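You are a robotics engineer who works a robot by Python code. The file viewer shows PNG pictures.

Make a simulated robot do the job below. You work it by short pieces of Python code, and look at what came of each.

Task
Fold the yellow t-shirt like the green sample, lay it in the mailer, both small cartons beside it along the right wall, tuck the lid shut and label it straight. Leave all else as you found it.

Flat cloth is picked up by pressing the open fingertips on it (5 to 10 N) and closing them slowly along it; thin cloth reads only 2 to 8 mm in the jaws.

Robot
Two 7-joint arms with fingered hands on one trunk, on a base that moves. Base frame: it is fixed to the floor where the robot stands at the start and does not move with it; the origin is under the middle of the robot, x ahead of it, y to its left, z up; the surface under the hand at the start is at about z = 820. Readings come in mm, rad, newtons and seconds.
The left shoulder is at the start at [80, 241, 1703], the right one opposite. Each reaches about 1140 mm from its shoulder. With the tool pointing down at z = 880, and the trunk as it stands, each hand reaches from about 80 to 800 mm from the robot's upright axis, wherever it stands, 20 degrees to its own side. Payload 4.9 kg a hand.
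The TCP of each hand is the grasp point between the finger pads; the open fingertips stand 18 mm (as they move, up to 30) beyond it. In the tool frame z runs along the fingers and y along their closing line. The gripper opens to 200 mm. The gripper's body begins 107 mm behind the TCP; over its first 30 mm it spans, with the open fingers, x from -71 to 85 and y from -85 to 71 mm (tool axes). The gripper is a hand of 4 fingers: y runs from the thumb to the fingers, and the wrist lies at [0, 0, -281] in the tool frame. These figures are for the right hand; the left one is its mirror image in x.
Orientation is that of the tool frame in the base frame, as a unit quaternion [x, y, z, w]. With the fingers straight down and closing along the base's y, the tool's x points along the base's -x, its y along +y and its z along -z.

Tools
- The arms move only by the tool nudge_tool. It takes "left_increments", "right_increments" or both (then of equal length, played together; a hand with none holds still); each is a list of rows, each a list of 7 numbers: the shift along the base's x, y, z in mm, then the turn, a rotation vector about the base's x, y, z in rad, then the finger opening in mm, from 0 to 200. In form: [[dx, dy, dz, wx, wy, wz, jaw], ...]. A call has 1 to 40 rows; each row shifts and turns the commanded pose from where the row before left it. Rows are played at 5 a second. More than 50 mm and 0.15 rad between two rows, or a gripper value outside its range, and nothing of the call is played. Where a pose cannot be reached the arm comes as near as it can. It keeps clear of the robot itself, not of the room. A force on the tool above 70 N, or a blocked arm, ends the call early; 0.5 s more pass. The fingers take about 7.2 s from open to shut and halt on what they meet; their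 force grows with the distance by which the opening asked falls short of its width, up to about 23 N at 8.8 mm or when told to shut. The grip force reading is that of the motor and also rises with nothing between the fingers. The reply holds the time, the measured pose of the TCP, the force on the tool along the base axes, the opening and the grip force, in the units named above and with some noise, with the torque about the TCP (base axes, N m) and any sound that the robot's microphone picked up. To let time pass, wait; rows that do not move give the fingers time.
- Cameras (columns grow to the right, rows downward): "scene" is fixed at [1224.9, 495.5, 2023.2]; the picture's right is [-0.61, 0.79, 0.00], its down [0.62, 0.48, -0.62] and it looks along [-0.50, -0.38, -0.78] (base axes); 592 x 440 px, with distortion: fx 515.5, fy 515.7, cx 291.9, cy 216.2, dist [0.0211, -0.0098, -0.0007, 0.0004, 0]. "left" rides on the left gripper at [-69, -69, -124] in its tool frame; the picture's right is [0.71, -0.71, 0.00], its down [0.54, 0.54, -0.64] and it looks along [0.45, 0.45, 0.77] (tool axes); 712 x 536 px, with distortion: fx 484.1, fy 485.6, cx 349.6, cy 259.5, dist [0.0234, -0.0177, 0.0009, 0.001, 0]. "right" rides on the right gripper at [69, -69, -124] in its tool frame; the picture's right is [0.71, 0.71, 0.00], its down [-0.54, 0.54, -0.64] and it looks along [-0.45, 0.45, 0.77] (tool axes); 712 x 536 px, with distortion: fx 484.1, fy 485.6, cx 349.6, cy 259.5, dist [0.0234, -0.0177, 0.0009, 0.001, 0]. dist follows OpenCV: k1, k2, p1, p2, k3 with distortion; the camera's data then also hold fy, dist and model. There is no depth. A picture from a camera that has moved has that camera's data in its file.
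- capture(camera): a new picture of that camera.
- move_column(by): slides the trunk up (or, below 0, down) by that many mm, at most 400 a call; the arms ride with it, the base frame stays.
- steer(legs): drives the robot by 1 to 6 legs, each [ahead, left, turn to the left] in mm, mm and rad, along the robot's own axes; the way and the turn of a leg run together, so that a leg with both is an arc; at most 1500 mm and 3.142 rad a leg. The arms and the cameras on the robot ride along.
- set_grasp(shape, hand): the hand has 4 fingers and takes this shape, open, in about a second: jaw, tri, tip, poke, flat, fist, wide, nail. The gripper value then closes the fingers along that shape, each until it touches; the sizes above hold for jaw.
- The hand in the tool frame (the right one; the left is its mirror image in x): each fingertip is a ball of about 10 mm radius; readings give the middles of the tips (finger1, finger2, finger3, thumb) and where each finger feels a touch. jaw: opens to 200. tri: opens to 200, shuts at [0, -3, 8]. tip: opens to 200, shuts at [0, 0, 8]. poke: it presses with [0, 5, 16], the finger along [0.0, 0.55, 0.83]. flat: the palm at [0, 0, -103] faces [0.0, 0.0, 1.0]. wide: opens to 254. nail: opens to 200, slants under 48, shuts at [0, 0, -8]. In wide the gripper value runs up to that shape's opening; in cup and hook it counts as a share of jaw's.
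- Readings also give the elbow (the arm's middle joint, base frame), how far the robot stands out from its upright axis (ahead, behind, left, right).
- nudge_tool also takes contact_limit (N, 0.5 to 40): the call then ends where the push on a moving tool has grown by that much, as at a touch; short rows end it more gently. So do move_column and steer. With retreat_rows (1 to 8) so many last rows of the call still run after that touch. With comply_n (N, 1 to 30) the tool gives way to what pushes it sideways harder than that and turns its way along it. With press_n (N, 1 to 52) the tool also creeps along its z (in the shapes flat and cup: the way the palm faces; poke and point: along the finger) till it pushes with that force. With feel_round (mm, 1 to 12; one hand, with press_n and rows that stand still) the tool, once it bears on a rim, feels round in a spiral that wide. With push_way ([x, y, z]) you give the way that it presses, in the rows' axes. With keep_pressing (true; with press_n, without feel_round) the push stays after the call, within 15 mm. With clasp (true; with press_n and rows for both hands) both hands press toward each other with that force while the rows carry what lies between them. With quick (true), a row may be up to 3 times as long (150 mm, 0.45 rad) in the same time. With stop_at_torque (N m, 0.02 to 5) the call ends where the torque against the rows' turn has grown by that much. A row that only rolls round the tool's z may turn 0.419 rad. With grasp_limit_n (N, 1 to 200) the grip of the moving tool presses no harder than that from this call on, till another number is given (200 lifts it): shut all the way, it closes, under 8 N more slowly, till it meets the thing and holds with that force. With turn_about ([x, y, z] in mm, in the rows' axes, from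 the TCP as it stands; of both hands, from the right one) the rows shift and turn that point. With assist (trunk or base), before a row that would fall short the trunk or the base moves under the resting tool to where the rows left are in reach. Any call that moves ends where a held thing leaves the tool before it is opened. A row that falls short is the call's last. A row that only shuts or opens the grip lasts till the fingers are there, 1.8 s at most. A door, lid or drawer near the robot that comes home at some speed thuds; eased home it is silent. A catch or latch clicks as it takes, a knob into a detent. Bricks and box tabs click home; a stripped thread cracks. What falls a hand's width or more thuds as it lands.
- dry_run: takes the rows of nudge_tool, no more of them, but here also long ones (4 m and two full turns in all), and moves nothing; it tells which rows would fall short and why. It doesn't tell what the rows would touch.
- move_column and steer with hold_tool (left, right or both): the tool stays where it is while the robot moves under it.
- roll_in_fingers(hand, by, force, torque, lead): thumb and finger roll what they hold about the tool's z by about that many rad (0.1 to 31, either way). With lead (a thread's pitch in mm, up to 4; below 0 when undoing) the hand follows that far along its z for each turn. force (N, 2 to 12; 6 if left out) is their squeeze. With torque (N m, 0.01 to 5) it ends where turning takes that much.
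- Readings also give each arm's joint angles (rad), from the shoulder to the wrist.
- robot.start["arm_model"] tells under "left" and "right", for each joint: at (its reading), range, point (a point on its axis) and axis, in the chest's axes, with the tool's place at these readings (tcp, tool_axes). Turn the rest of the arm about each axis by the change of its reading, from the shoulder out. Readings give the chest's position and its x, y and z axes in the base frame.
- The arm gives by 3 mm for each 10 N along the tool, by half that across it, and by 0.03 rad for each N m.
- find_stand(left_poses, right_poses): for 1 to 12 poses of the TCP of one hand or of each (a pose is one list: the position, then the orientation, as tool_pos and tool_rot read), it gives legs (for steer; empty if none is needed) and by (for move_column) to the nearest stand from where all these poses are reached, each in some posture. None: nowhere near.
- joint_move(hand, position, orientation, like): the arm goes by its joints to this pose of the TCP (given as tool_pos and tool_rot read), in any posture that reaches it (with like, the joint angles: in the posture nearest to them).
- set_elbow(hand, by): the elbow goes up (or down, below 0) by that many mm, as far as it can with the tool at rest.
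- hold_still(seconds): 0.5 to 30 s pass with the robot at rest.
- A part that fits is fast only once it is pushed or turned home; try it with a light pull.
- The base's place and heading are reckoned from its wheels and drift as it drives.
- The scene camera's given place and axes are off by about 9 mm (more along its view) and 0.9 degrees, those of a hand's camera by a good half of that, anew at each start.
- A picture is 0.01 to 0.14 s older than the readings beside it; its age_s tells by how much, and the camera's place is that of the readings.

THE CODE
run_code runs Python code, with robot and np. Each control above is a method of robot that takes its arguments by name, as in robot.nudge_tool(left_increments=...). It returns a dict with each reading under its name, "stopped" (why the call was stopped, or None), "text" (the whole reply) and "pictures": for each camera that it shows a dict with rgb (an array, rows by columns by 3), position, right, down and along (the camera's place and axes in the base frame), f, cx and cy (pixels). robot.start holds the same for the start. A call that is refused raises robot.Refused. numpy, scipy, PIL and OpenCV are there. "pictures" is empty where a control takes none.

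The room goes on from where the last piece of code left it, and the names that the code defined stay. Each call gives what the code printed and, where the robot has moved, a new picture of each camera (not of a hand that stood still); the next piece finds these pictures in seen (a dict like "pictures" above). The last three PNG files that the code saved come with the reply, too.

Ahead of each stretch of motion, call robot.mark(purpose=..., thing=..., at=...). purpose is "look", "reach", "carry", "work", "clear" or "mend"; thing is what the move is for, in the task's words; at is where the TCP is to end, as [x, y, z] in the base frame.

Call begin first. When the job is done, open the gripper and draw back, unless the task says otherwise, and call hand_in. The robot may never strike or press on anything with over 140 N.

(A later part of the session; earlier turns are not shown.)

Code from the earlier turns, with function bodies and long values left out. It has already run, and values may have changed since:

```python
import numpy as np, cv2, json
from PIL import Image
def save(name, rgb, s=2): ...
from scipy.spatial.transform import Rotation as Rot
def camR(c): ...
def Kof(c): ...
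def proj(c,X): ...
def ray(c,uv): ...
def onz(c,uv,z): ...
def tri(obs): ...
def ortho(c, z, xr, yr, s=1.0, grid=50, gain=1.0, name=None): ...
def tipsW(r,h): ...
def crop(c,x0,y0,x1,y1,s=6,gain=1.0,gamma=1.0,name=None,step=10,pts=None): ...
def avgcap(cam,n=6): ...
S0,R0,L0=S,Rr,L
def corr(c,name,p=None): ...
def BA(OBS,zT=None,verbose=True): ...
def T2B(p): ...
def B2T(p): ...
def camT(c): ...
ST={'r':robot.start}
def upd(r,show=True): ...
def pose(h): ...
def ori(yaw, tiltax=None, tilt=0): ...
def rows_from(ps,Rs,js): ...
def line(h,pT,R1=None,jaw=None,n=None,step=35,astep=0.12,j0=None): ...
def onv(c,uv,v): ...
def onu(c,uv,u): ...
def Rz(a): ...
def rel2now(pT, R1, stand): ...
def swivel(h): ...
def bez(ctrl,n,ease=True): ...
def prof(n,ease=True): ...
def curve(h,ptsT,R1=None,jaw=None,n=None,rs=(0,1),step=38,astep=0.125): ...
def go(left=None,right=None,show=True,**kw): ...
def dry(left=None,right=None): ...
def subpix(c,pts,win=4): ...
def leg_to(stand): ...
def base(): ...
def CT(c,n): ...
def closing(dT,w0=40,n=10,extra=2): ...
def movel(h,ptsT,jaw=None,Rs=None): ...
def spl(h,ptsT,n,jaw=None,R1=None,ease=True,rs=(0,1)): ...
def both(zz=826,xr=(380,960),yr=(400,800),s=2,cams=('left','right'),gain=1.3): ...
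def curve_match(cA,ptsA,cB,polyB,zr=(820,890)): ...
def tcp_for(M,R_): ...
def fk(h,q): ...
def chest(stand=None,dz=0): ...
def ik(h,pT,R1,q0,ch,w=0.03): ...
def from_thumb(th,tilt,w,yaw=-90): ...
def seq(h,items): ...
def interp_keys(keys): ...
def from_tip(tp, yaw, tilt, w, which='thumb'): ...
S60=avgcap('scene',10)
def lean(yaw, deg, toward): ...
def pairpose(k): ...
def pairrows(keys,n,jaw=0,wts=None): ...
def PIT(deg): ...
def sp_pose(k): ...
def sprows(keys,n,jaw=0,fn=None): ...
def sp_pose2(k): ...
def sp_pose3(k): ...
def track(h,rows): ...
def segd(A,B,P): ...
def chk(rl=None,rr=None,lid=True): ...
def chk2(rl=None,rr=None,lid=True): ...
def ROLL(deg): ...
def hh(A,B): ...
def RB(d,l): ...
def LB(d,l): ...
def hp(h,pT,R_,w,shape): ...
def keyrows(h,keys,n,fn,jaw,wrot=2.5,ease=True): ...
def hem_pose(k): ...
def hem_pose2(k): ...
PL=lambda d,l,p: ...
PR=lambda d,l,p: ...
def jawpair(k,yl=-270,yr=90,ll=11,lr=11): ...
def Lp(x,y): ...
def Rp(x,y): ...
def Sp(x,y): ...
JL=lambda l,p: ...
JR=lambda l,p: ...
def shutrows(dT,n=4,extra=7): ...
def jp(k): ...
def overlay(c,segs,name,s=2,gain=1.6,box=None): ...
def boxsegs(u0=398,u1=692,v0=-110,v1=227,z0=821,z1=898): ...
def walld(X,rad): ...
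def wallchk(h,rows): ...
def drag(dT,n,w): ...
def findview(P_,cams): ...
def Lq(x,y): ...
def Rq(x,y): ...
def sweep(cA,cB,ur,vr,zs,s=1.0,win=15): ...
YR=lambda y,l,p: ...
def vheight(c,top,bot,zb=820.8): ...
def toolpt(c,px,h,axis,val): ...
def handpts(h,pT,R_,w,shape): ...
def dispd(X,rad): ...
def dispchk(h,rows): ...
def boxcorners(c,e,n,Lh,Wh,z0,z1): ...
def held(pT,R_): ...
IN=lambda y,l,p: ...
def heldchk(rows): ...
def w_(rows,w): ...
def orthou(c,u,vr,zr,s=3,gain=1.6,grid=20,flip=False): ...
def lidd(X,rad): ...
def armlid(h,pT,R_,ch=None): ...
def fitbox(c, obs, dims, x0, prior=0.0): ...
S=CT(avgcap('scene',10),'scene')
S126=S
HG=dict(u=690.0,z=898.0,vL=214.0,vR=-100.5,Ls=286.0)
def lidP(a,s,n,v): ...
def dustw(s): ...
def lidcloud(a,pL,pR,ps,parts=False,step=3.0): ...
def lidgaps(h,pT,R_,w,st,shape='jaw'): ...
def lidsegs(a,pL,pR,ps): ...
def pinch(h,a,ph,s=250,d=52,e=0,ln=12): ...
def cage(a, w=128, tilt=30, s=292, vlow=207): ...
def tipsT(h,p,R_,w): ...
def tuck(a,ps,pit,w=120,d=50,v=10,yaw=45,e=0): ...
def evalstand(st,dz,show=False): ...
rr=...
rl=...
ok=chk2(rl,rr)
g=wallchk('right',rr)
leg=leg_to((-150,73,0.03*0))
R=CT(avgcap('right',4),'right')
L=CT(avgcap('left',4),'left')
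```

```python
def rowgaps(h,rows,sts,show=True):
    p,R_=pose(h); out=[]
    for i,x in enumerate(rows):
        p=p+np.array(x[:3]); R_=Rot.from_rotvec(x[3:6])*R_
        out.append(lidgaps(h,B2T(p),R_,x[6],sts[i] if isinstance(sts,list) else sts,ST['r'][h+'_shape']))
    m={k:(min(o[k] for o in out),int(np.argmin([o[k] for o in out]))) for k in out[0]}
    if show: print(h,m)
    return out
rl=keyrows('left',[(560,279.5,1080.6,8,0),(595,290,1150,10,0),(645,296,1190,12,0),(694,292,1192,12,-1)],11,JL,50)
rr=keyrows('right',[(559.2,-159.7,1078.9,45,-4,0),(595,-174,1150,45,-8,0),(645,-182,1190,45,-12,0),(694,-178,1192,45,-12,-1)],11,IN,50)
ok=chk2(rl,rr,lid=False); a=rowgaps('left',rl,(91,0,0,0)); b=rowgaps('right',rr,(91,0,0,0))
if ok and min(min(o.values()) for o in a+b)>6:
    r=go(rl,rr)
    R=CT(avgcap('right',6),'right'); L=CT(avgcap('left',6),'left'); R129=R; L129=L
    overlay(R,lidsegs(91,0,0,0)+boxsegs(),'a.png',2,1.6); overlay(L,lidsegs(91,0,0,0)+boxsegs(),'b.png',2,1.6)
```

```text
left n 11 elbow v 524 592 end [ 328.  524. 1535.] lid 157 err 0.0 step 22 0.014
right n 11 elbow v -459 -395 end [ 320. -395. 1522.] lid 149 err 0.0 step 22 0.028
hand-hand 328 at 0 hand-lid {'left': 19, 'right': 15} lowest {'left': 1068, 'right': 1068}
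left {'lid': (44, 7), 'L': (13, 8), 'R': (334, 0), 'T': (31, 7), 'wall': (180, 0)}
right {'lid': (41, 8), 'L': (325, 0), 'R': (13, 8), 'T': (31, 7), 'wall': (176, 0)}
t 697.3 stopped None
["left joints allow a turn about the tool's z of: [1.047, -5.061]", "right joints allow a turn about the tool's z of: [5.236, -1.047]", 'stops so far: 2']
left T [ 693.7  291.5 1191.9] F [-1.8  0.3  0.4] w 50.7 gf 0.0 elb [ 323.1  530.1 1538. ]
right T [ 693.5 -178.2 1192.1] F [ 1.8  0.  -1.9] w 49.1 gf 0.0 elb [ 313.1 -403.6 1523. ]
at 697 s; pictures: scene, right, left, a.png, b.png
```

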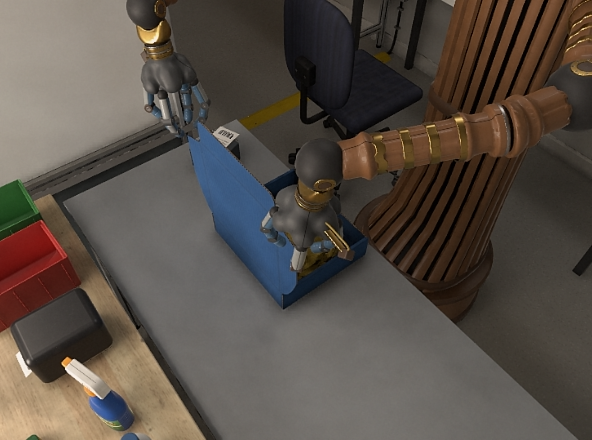

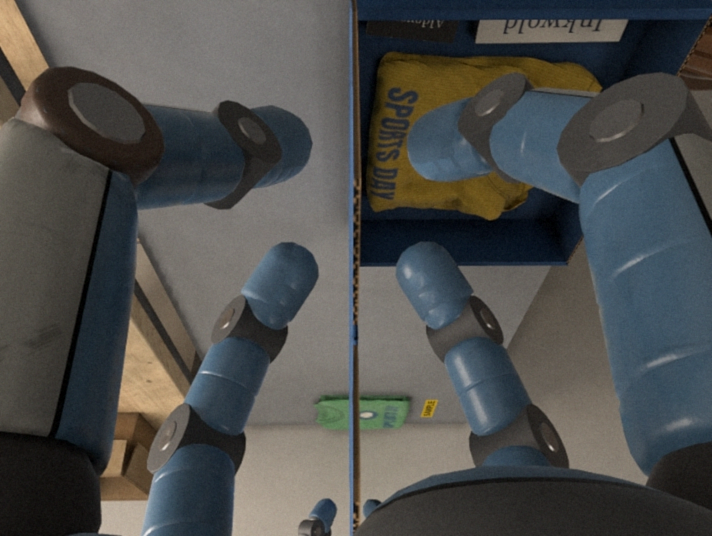

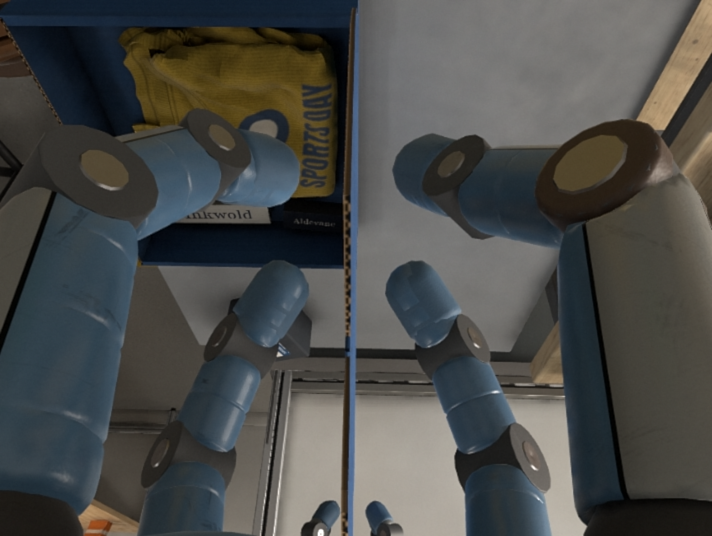

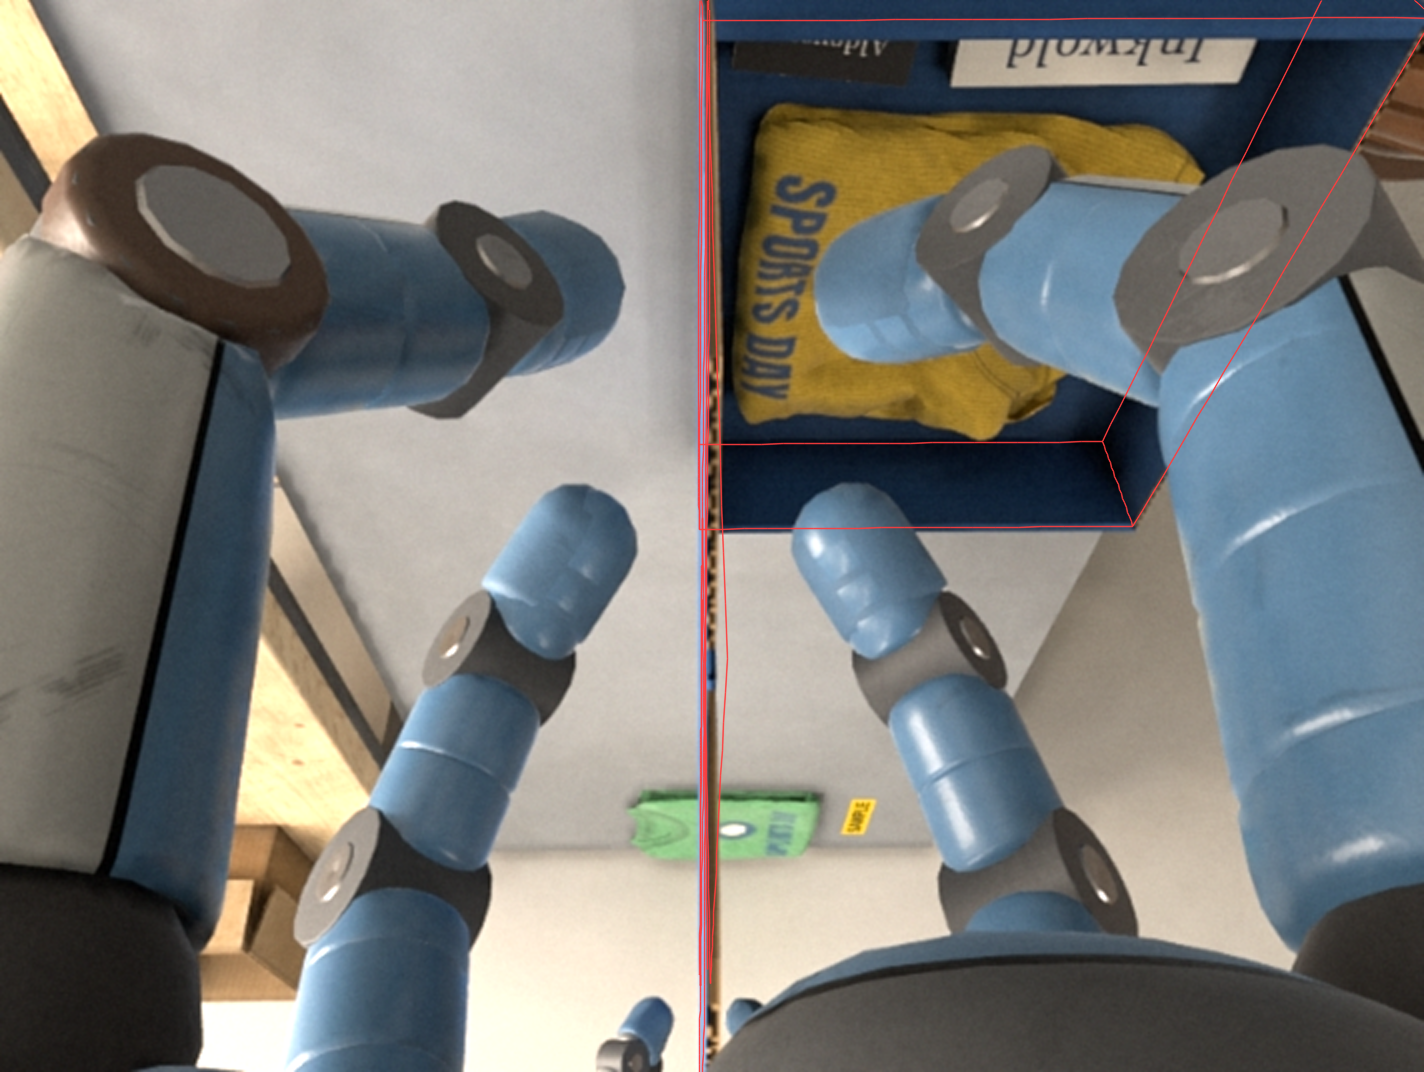

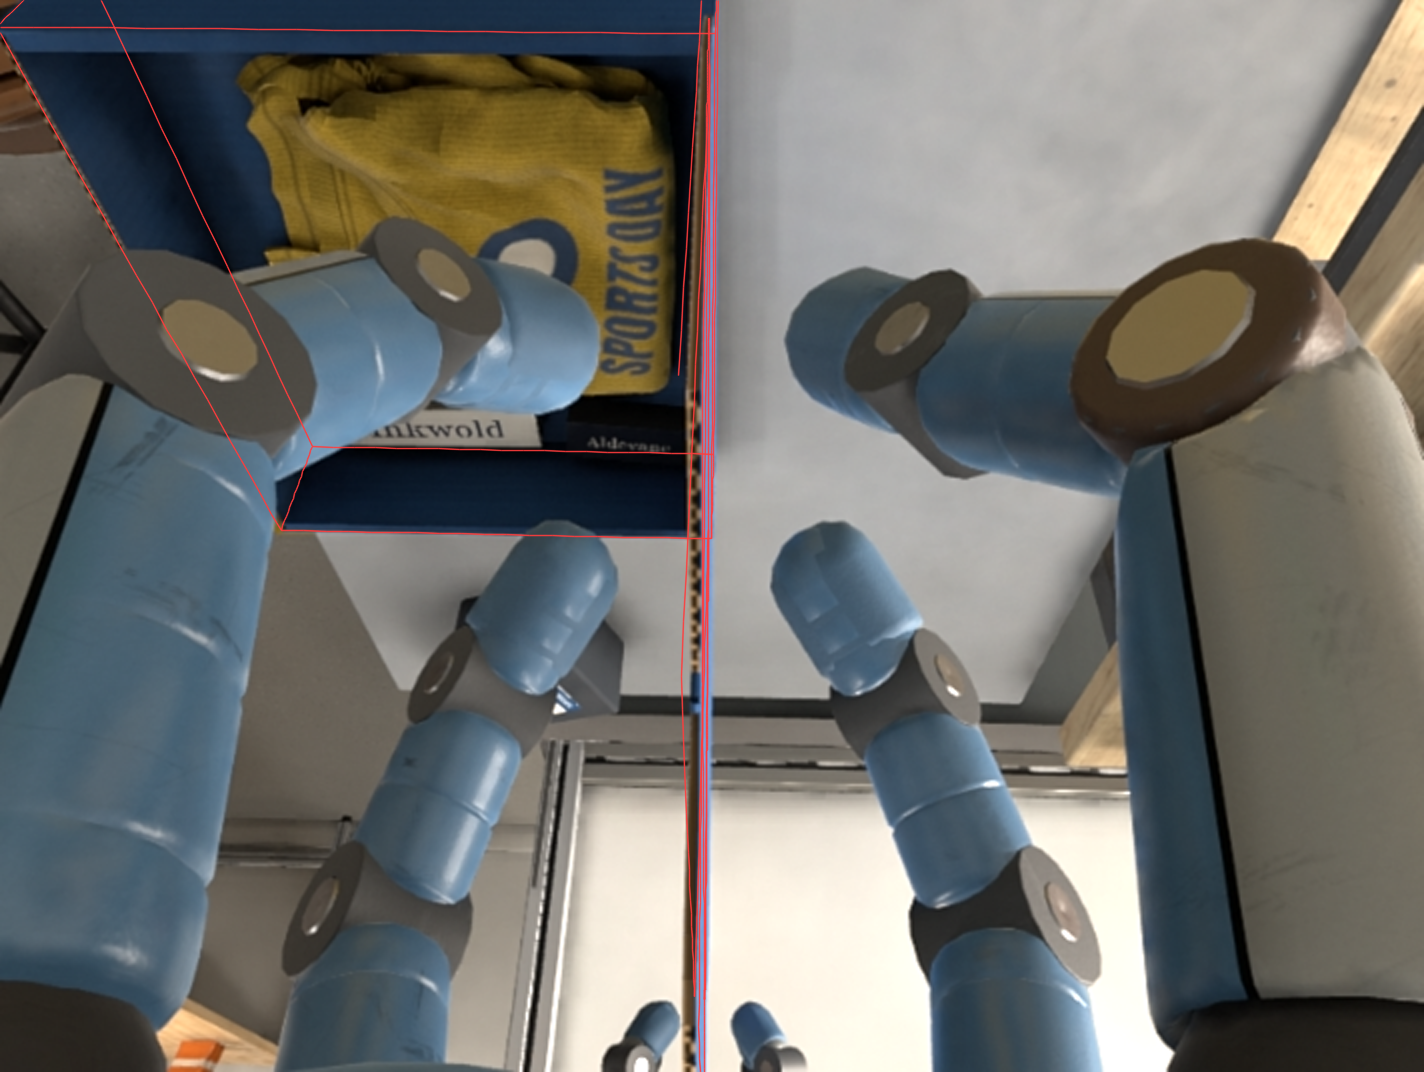

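```python
def ray(c,px):
    p0=np.array(c['position']); a=onz(c,px,p0[2]-100)[0] if True else None
    d=a-p0; return p0,d/np.linalg.norm(d)
a=crop(R,330,160,380,370,s=5,gain=2.0); b=crop(L,325,170,375,380,s=5,gain=2.0)
Image.fromarray(np.hstack([a,b])).save('a.png')
print(R['position'],L['position'])
for c,pxs in ((R,[(355,180),(355,324),(355,345)]),(L,[(348,197),(348,338),(348,357)])):
    for px in pxs:
        print(px,[np.round(onz(c,px,z)[0],1).tolist() for z in (1158,1184,1188)])
```

```text
[ 698.35176953 -296.40452432 1294.40457075] [ 698.66585407  414.35178699 1293.30356365]
Traceback (most recent call last):
  File "code268", line 2, in ray
    p0=np.array(c['position']); a=onz(c,px,p0[2]-100)[0] if True else None
                                  ~~~^^^^^^^^^^^^^^^^
  File "code2", line 22, in onz
    d=ray(c,uv); o=np.asarray(c['position'],float)
  File "code268", line 2, in ray
    p0=np.array(c['position']); a=onz(c,px,p0[2]-100)[0] if True else None
                                  ~~~^^^^^^^^^^^^^^^^
  File "code2", line 22, in onz
    d=ray(c,uv); o=np.asarray(c['position'],float)
RecursionError: maximum recursion depth exceeded
at 697 s; pictures: a.png
```

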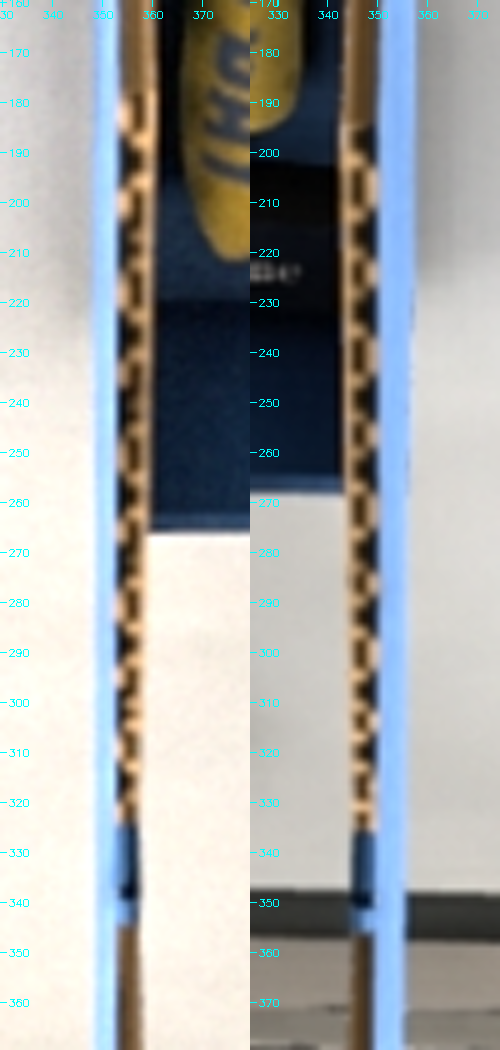

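```python
import linecache
src=''.join(linecache.getlines('code2')); i=src.find('def ray'); j=src.find('\ndef ',i+5); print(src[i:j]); exec(src[i:j])
for c,pxs in ((R,[(356,178),(355,324),(355,339),(355,345)]),(L,[(347,195),(347,336),(347,351),(347,356)])):
    for px in pxs:
        print(px,[np.round(onz(c,px,z)[0],1).tolist() for z in (1158,1181,1185,1189)])
```

```text
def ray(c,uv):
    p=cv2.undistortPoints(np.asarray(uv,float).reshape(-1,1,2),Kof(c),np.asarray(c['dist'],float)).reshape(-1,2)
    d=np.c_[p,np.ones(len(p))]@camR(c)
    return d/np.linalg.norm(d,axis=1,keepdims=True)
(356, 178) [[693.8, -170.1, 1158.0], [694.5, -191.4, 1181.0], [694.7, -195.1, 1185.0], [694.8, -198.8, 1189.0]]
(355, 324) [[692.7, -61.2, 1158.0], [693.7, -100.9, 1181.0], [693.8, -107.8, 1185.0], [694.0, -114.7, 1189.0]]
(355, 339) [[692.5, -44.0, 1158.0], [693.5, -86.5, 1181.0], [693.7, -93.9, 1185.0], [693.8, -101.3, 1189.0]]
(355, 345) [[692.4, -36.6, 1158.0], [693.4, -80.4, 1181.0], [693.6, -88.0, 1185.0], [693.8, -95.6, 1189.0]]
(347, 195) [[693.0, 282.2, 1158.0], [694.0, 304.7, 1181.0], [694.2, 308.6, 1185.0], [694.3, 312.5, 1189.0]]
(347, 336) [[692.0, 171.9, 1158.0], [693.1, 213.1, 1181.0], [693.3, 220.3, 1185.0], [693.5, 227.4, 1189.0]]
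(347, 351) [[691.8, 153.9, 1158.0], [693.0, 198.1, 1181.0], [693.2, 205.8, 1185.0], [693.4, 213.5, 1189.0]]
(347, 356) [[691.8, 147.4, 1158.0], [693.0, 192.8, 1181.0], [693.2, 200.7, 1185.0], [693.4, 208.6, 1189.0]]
at 697 s; pictures: none, as the robot has not moved
```

```python
crop(L,330,0,380,60,s=10,gain=2.0,name='a.png')
print(onz(L,(353,9),905),onz(L,(356,9),905),onz(R,(355,5),905))
HG.update(vL=213.0,vR=-101.0,u=690.0,z=898.0,Ls=287.0)
A0=90.8
pl,Rl=pinch('left',A0,0,250,50); pr,Rr=pinch('right',A0,0,250,50); print(pl,pr)
rl=spl('left',[((B2T(pose('left')[0])+pl)/2),pl],7,R1=Rl); rr=spl('right',[((B2T(pose('right')[0])+pr)/2),pr],7,R1=Rr)
for rows in (rl,rr):
    for x,w in zip(rows,[50,50,46,41,36,31,26]): x[6]=w
a=rowgaps('left',rl,(A0,0,0,0)); b=rowgaps('right',rr,(A0,0,0,0)); ok=chk2(rl,rr,lid=False)
if ok and min(min(o.values()) for o in a+b)>2:
    z=[[0,0,0,0,0,0,0]]*2
    r=go(rl+z,rr+z,grasp_limit_n=16)
    for h in ('left','right'): print(np.round(B2T(tipsW(ST['r'],h)),1).tolist())
    print([l for l in r['text'].split('\n') if 'touch' in l or 'torque' in l])
```

```text
[[688.9 236.  905. ]] [[691.3 236.  905. ]] [[ 688.8 -116.9  905. ]]
[ 693.49054508  263.         1147.975631  ] [ 693.49054508 -151.         1147.975631  ]
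left {'lid': (26, 6), 'L': (5, 6), 'R': (322, 6), 'T': (27, 6), 'wall': (234, 6)}
right {'lid': (25, 6), 'L': (322, 6), 'R': (5, 6), 'T': (25, 6), 'wall': (235, 6)}
left n 7 elbow v 508 524 end [ 338.  508. 1510.] lid 110 err 0.0 step 10 0.001
right n 7 elbow v -397 -382 end [ 328. -382. 1497.] lid 112 err 0.0 step 9 0.001
hand-hand 327 at 6 hand-lid {'left': 5, 'right': 4} lowest {'left': 1127, 'right': 1127}
t 701.5 stopped None
["left joints allow a turn about the tool's z of: [1.047, -5.061]", "right joints allow a turn about the tool's z of: [5.061, -1.047]", 'stops so far: 2']
left T [ 693.7  264.3 1148.3] F [-1.1  0.4 -1. ] w 6.5 gf 16.0 elb [ 330.6  512.4 1514. ]
right T [ 694.1 -150.1 1148. ] F [-2.1 -0.3 -2.2] w 5.2 gf 15.8 elb [ 322.1 -385.9 1501. ]
[[685.1, 270.6, 1139.8], [685.0, 255.4, 1143.7], [701.3, 255.0, 1142.3], [702.1, 270.3, 1139.9]]
[[684.8, -155.8, 1139.6], [685.1, -140.3, 1142.6], [702.1, -141.3, 1143.1], [701.2, -155.5, 1137.9]]
['left_torque: [-0.31, -0.36, 0.02]', 'left_touch: [[-7.3, -1.0, 6.6], [1.0, 6.8, 6.8], [6.1, 0.2, 7.2], [-2.0, -5.8, 7.2]]', 'right_torque: [0.02, -0.56, -0.1]', 'right_touch: [[7.1, -1.0, 8.3], [-1.3, 6.5, 8.1], [-5.6, 1.6, 6.5], [2.1, -6.0, 8.5]]']
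at 702 s; pictures: scene, right, left, a.png
```

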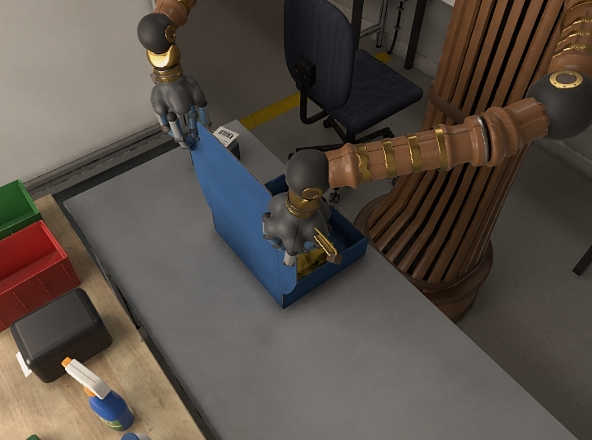

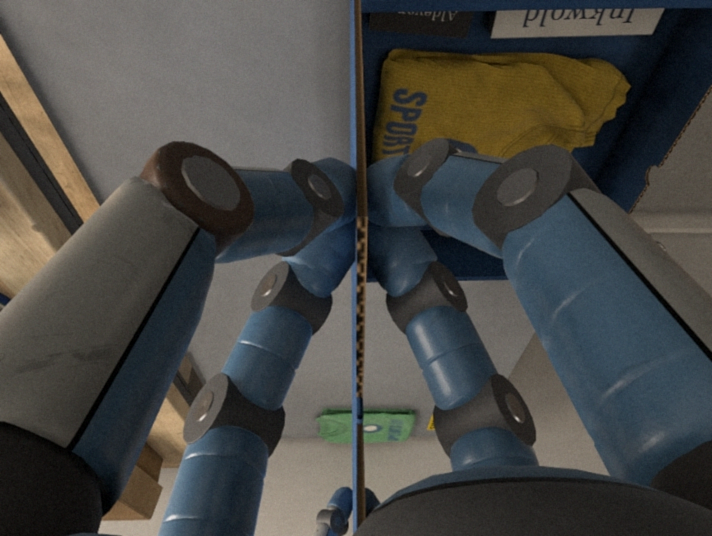

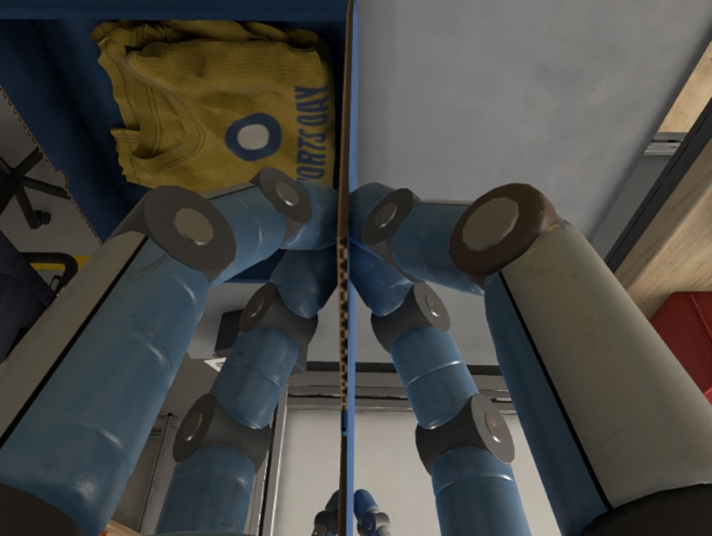

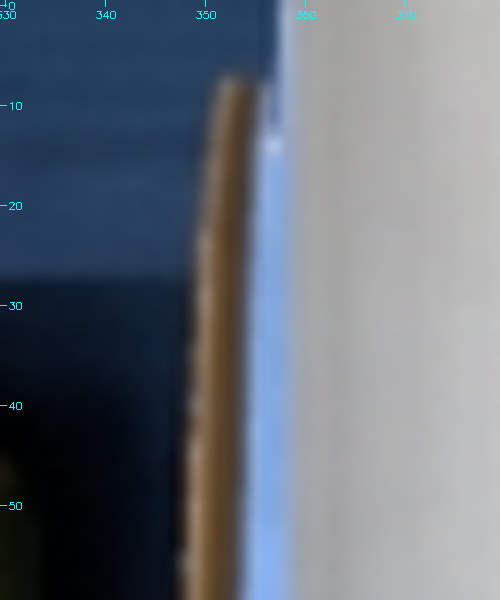

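```python
HG.update(u=688.7); A0=91.1
def relrows(poses,jaw):
    js=jaw if np.ndim(jaw) else [jaw]*(len(poses)-1)
    return rows_from([T2B(p) for p,_ in poses],[R_ for _,R_ in poses],[0]+list(js))
n=16; q=prof(n); PH=94*q; AL=A0-3*np.clip((q-0.6)/0.4,0,1)**2
rl=relrows([pinch('left',a,ph,250,50.3) for a,ph in zip(AL,PH)],0); rr=relrows([pinch('right',a,ph,250,50) for a,ph in zip(AL,PH)],0)
ok=chk2(rl,rr,lid=False)
if ok:
    robot.mark(purpose='work',thing='side flaps of the mailer lid',at=[float(x) for x in T2B(pinch('right',38,94,250,50)[0])])
    r=go(rl,rr)
    for h in ('left','right'): print(np.round(B2T(tipsW(ST['r'],h)),1).tolist())
    print([l for l in r['text'].split('\n') if 'touch' in l or 'torque' in l])
    R=CT(avgcap('right',4),'right'); L=CT(avgcap('left',4),'left'); S=CT(avgcap('scene',6),'scene'); R130=R; L130=L; S130=S
    sg=lidsegs(AL[-1],94,94,0)+boxsegs()
    overlay(R,sg,'a.png',2,1.6); overlay(L,sg,'b.png',2,1.6); overlay(S,sg,'c.png',4,1.4,box=(160,80,400,330))
```

```text
left n 16 elbow v 512 545 end [ 335.  512. 1581.] lid 107 err 0.0 step 7 0.114
right n 16 elbow v -423 -386 end [ 319. -401. 1548.] lid 108 err 0.0 step 7 0.114
hand-hand 178 at 15 hand-lid {'left': -10, 'right': -10} lowest {'left': 1127, 'right': 1127}
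t 705.2 stopped None
["left joints allow a turn about the tool's z of: [3.316, -2.618]", "right joints allow a turn about the tool's z of: [3.491, -3.316]", 'stops so far: 2']
left T [ 630.1  211.4 1146.8] F [-1.9  3.9  0. ] w 6.0 gf 15.6 elb [ 330.6  504.2 1603. ]
right T [ 630.8  -98.  1146.5] F [-0.1 -3.4 -4.5] w 4.9 gf 16.2 elb [ 315.8 -397.8 1566. ]
[[624.7, 202.5, 1137.9], [640.8, 203.9, 1142.1], [637.7, 220.7, 1141.5], [623.4, 218.3, 1136.5]]
[[624.2, -89.0, 1136.6], [641.3, -89.9, 1141.1], [638.6, -106.8, 1140.9], [625.1, -105.0, 1136.4]]
['left_torque: [-0.08, -0.14, -0.18]', 'left_touch: [[-6.6, -2.0, 7.7], [1.5, 6.5, 6.2], [5.4, -0.5, 7.3], [-1.6, -6.9, 7.5]]', 'right_torque: [0.07, -0.11, 0.01]', 'right_touch: [[6.7, -2.0, 7.5], [-2.2, 6.9, 8.7], [-6.4, 1.7, 7.1], [2.8, -6.9, 8.0]]']
at 705 s; pictures: scene, right, left, a.png, b.png, c.png
```

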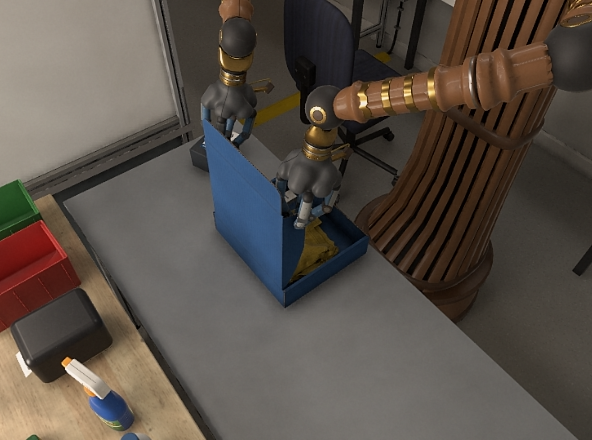

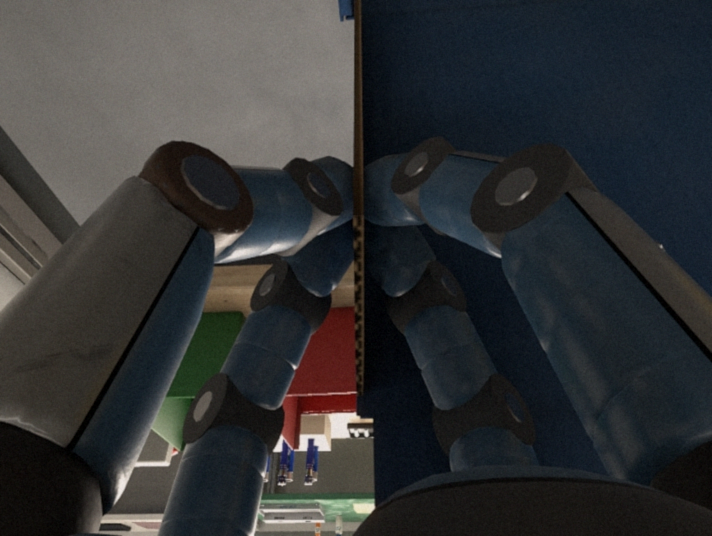

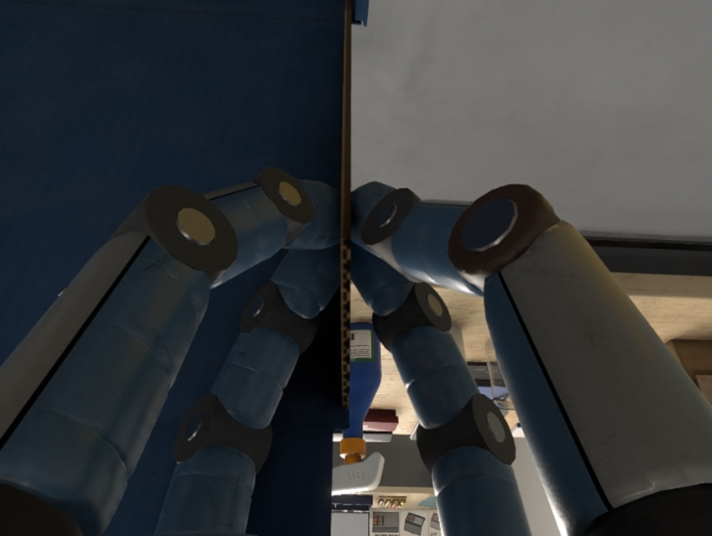

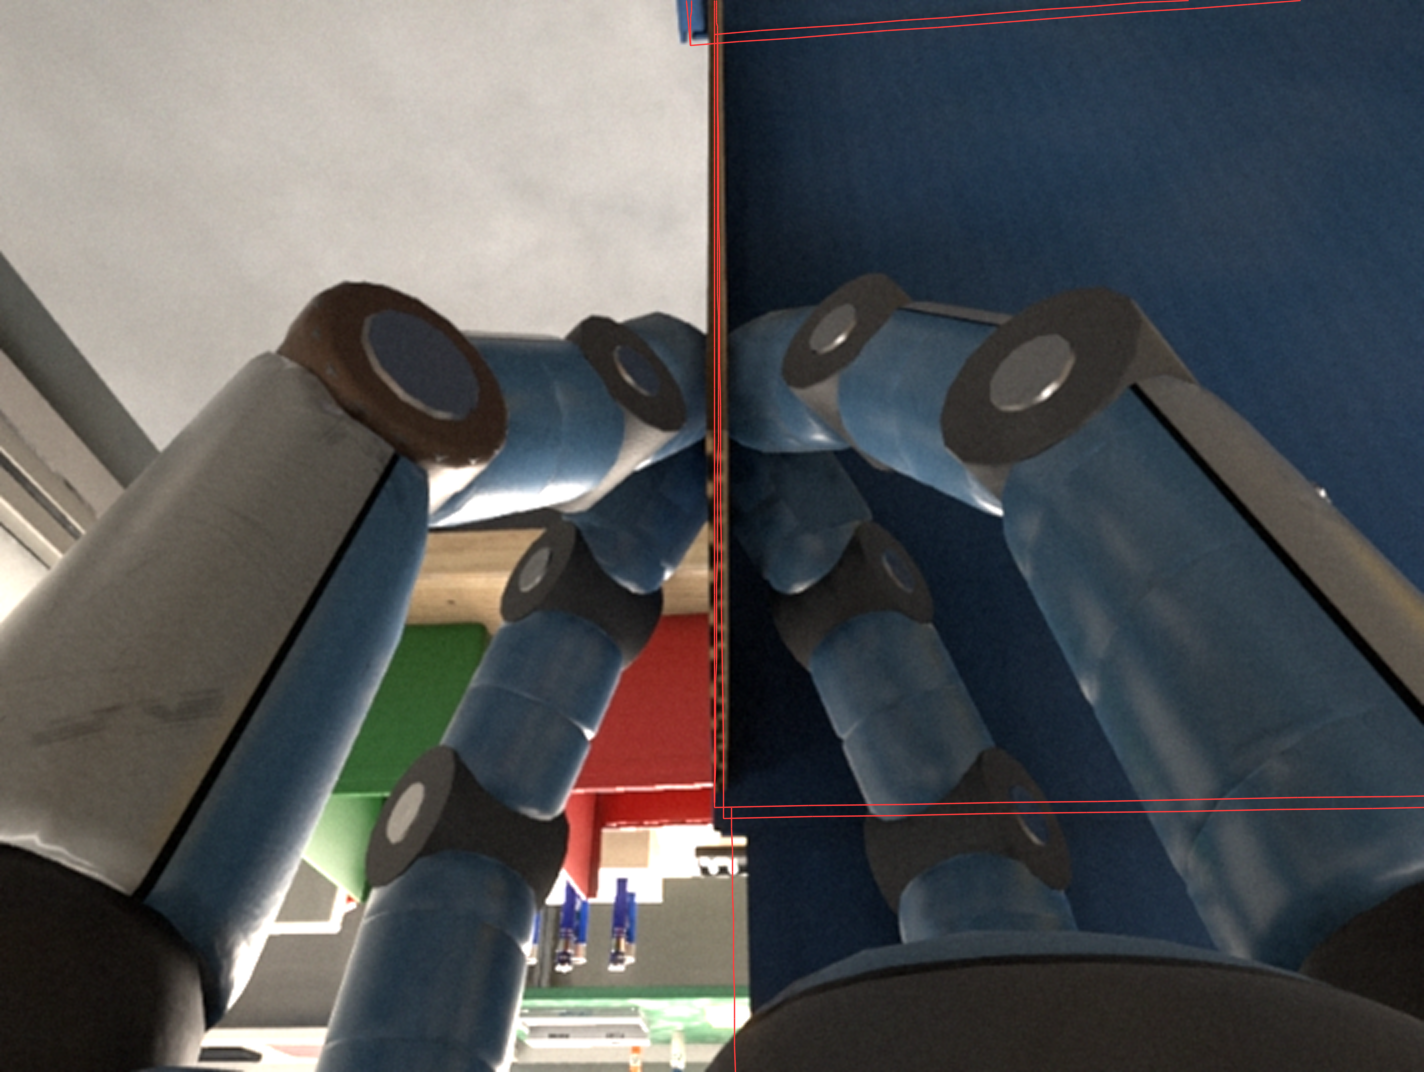

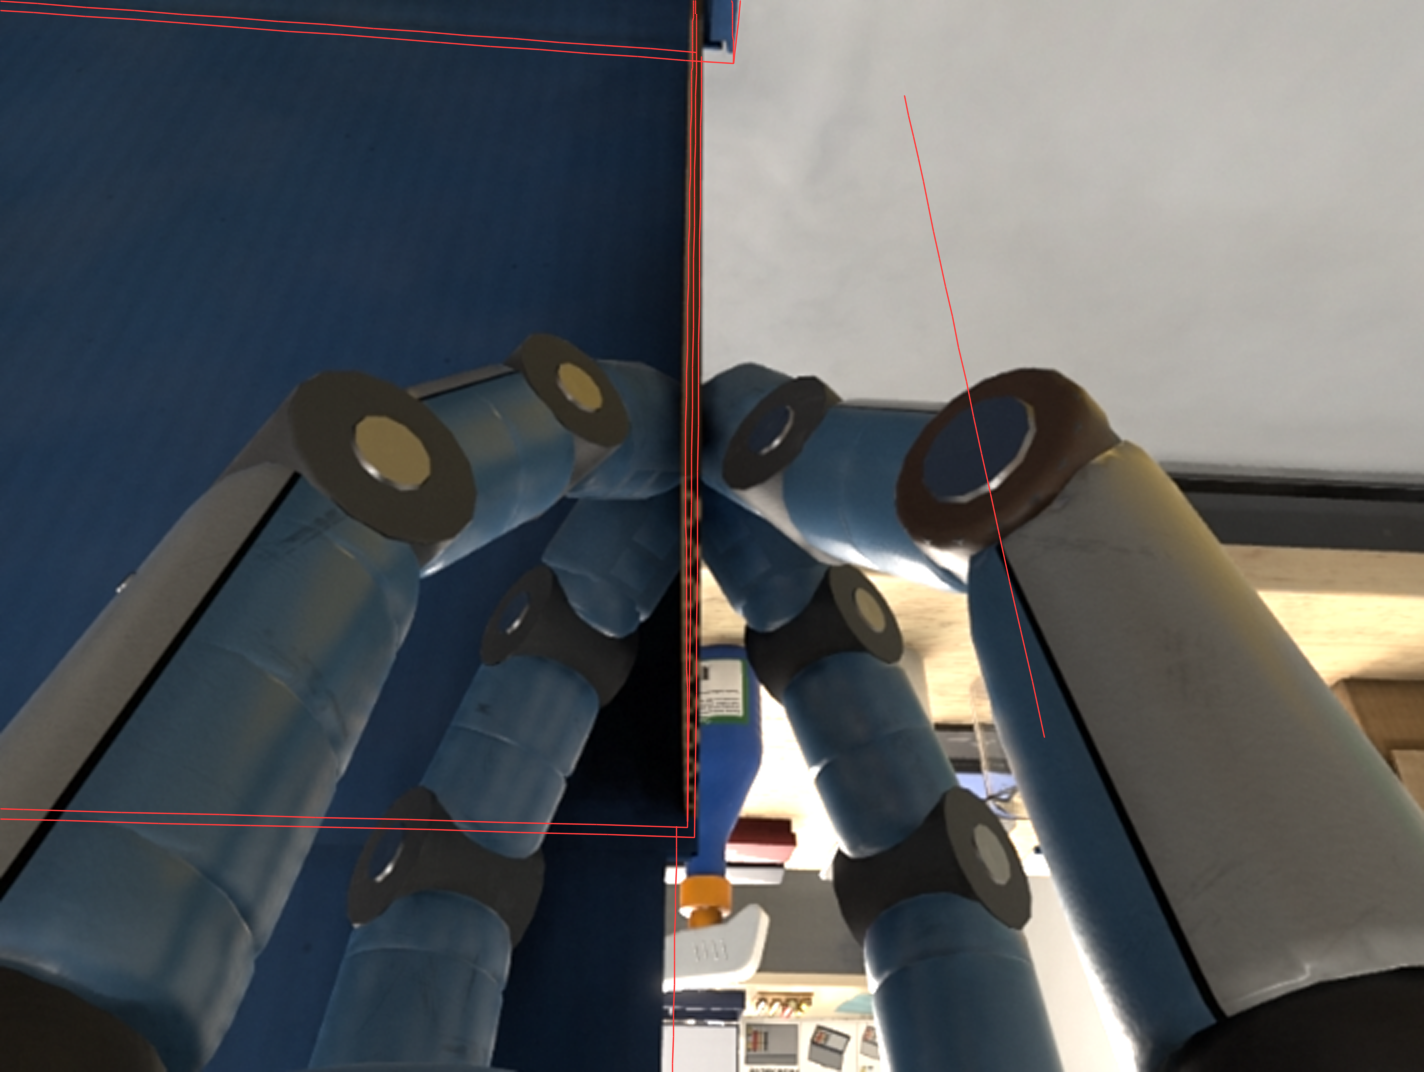

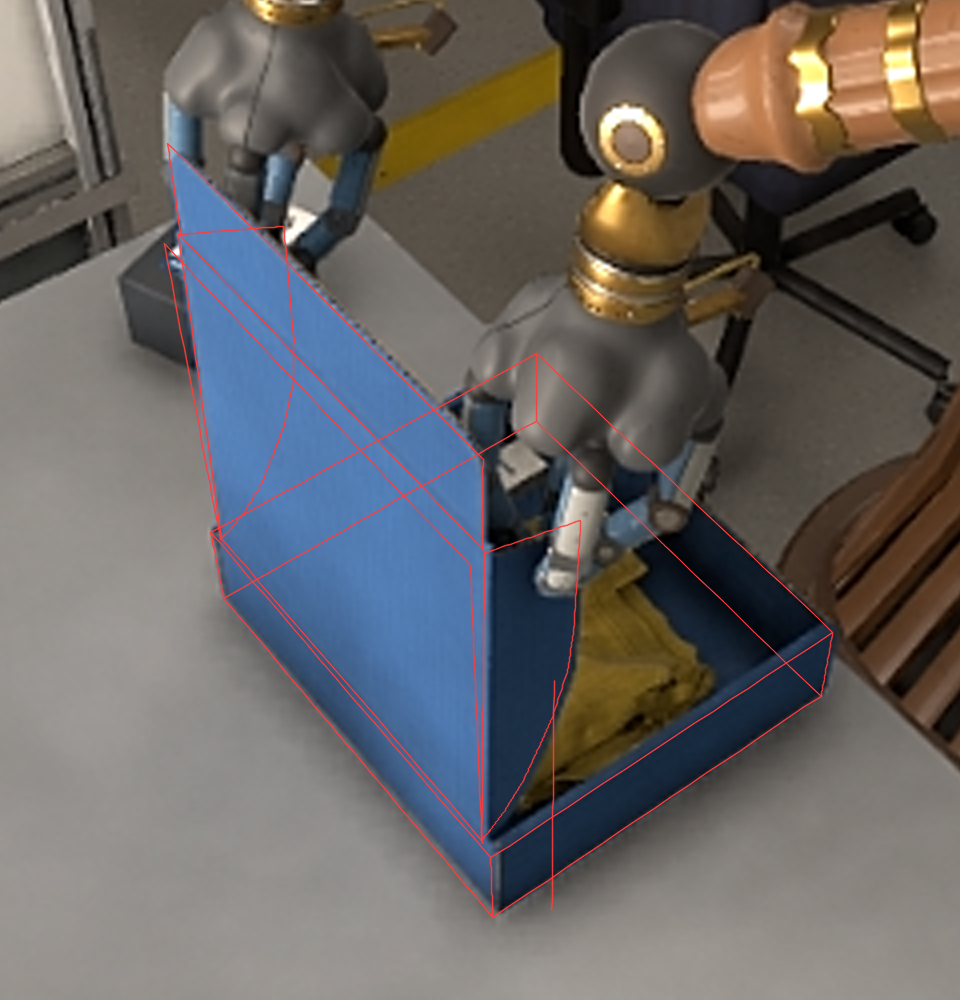

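```python
a=crop(R,325,0,385,60,s=10,gain=2.2); b=crop(L,325,0,385,60,s=10,gain=2.2)
Image.fromarray(np.hstack([a,b])).save('a.png')
print(onz(L,(366,25),898),onz(L,(353,23),898),onz(R,(341,21),898),onz(R,(353,19),898))
d=np.abs(S130['rgb']-S126['rgb'])
a=crop(S126,205,215,375,315,s=6,gain=1.6); b=crop(S130,205,215,375,315,s=6,gain=1.6)
Image.fromarray(np.vstack([a,b])).save('b.png')
```

```text
[[687.3 226.3 898. ]] [[686.6 216.7 898. ]] [[ 691.  -112.6  898. ]] [[ 690.2 -103.8  898. ]]
at 705 s; pictures: a.png, b.png
```

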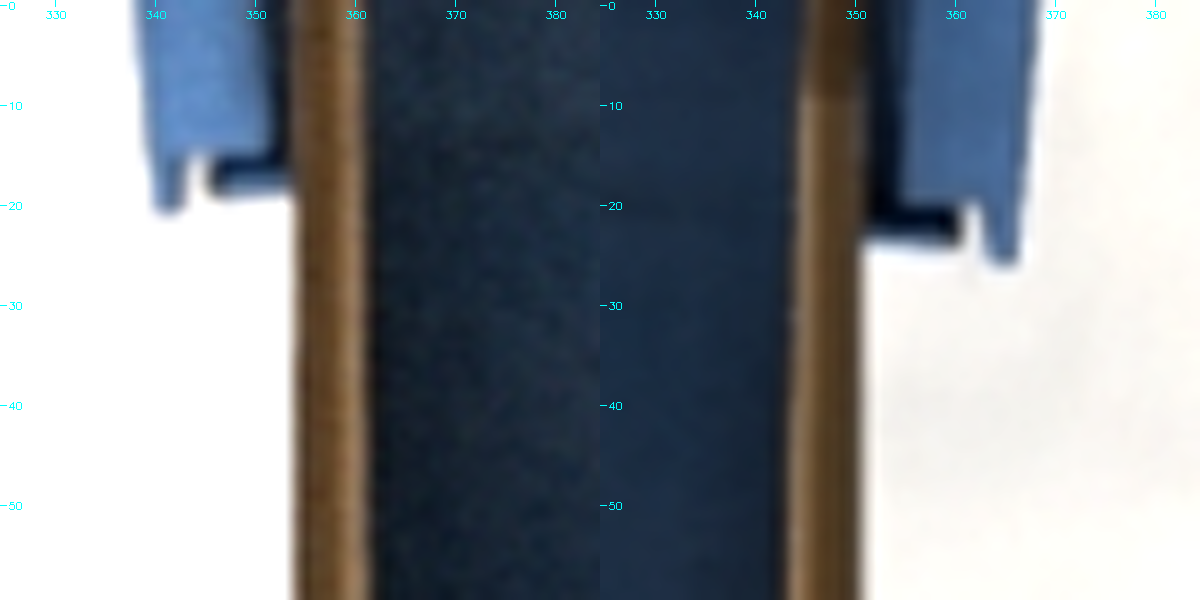

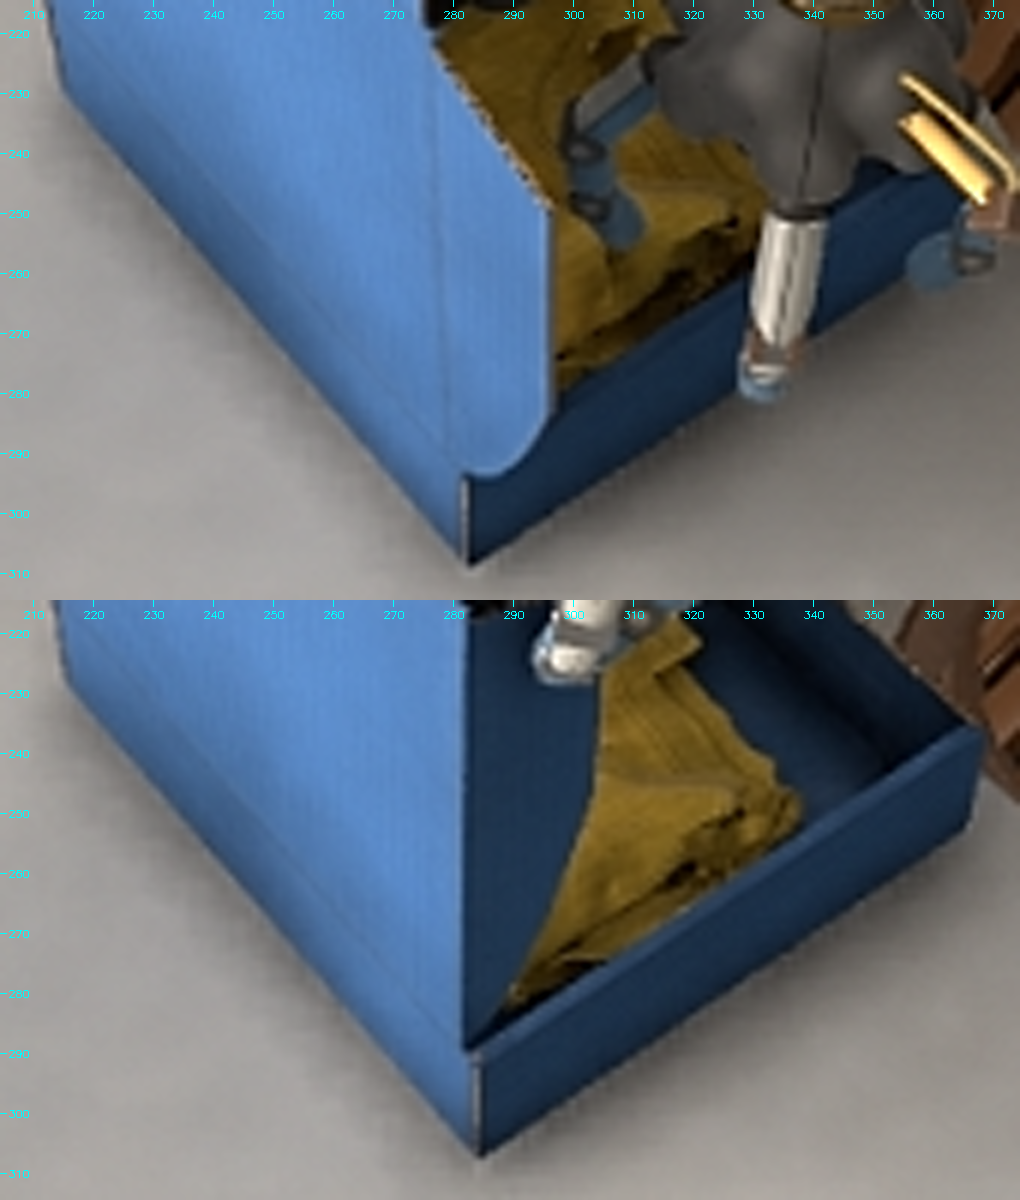

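```python
HG.update(u=686.5)
pl=B2T(pose('left')[0]); pr=B2T(pose('right')[0]); pm=(pl+pr)/2
# radius and angle of the pinch about the hinge
rad=np.hypot(pm[0]-HG['u'],pm[2]-HG['z']); ang=np.degrees(np.arctan2(pm[2]-HG['z'],HG['u']-pm[0])); a_now=ang+np.degrees(np.arcsin(50/rad)); s_now=np.sqrt(rad**2-50**2); print(rad,a_now,s_now)
n=15; q=prof(n); AL=a_now+(38-a_now)*q; PH=94+2*np.clip(q*4,0,1)
rl=relrows([pinch('left',a,ph,s_now,50) for a,ph in zip(AL,PH)],0); rr=relrows([pinch('right',a,ph,s_now,50) for a,ph in zip(AL,PH)],0)
ok=chk2(rl,rr,lid=False)
if ok:
    r=go(rl,rr)
    for h in ('left','right'): print(np.round(B2T(tipsW(ST['r'],h)),1).tolist())
    print([l for l in r['text'].split('\n') if 'touch' in l or 'torque' in l])
    R=CT(avgcap('right',4),'right'); L=CT(avgcap('left',4),'left'); S=CT(avgcap('scene',6),'scene'); R131=R; L131=L; S131=S
    sg=lidsegs(38,93,93,0)+boxsegs()[:12]
    overlay(R,sg,'a.png',2,1.6); overlay(L,sg,'b.png',2,1.6); overlay(S,sg,'c.png',4,1.4,box=(180,80,420,330))
```

```text
254.889044487989 88.60958041750011 249.93684202213973
left n 15 elbow v 506 555 end [ 292.  530. 1372.] lid 132 err 0.0 step 17 0.066
right n 15 elbow v -463 -401 end [ 232. -446. 1345.] lid 130 err 0.0 step 17 0.066
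hand-hand 171 at 12 hand-lid {'left': 37, 'right': 36} lowest {'left': 961, 'right': 961}
t 708.7 stopped None
["left joints allow a turn about the tool's z of: [4.538, -2.618]", "right joints allow a turn about the tool's z of: [2.618, -4.538]", 'stops so far: 2']
left T [ 456.8  208.1 1014.5] F [-2.1  2.7  3.3] w 6.0 gf 16.0 elb [ 272.2  544.3 1358. ]
right T [ 458.4  -95.6 1013.3] F [-0.8 -3.5 -3.5] w 5.2 gf 15.7 elb [ 242.5 -438.6 1356.9]
[[462.0, 199.1, 1005.8], [467.3, 201.0, 1020.0], [465.5, 217.8, 1016.8], [458.8, 215.4, 1003.4]]
[[462.0, -86.3, 1002.1], [469.5, -89.3, 1017.3], [467.4, -104.6, 1015.5], [462.4, -102.3, 1002.3]]
['left_torque: [0.25, 0.23, 0.0]', 'left_touch: [[-7.1, -2.3, 6.5], [2.6, 7.1, 6.7], [6.1, 0.6, 6.4], [-2.3, -5.7, 7.0]]', 'right_torque: [0.02, -0.27, 0.14]', 'right_touch: [[6.6, -2.7, 7.8], [-2.4, 5.8, 7.8], [-5.6, 1.9, 7.0], [3.5, -7.7, 7.9]]']
at 709 s; pictures: scene, right, left, a.png, b.png, c.png
```

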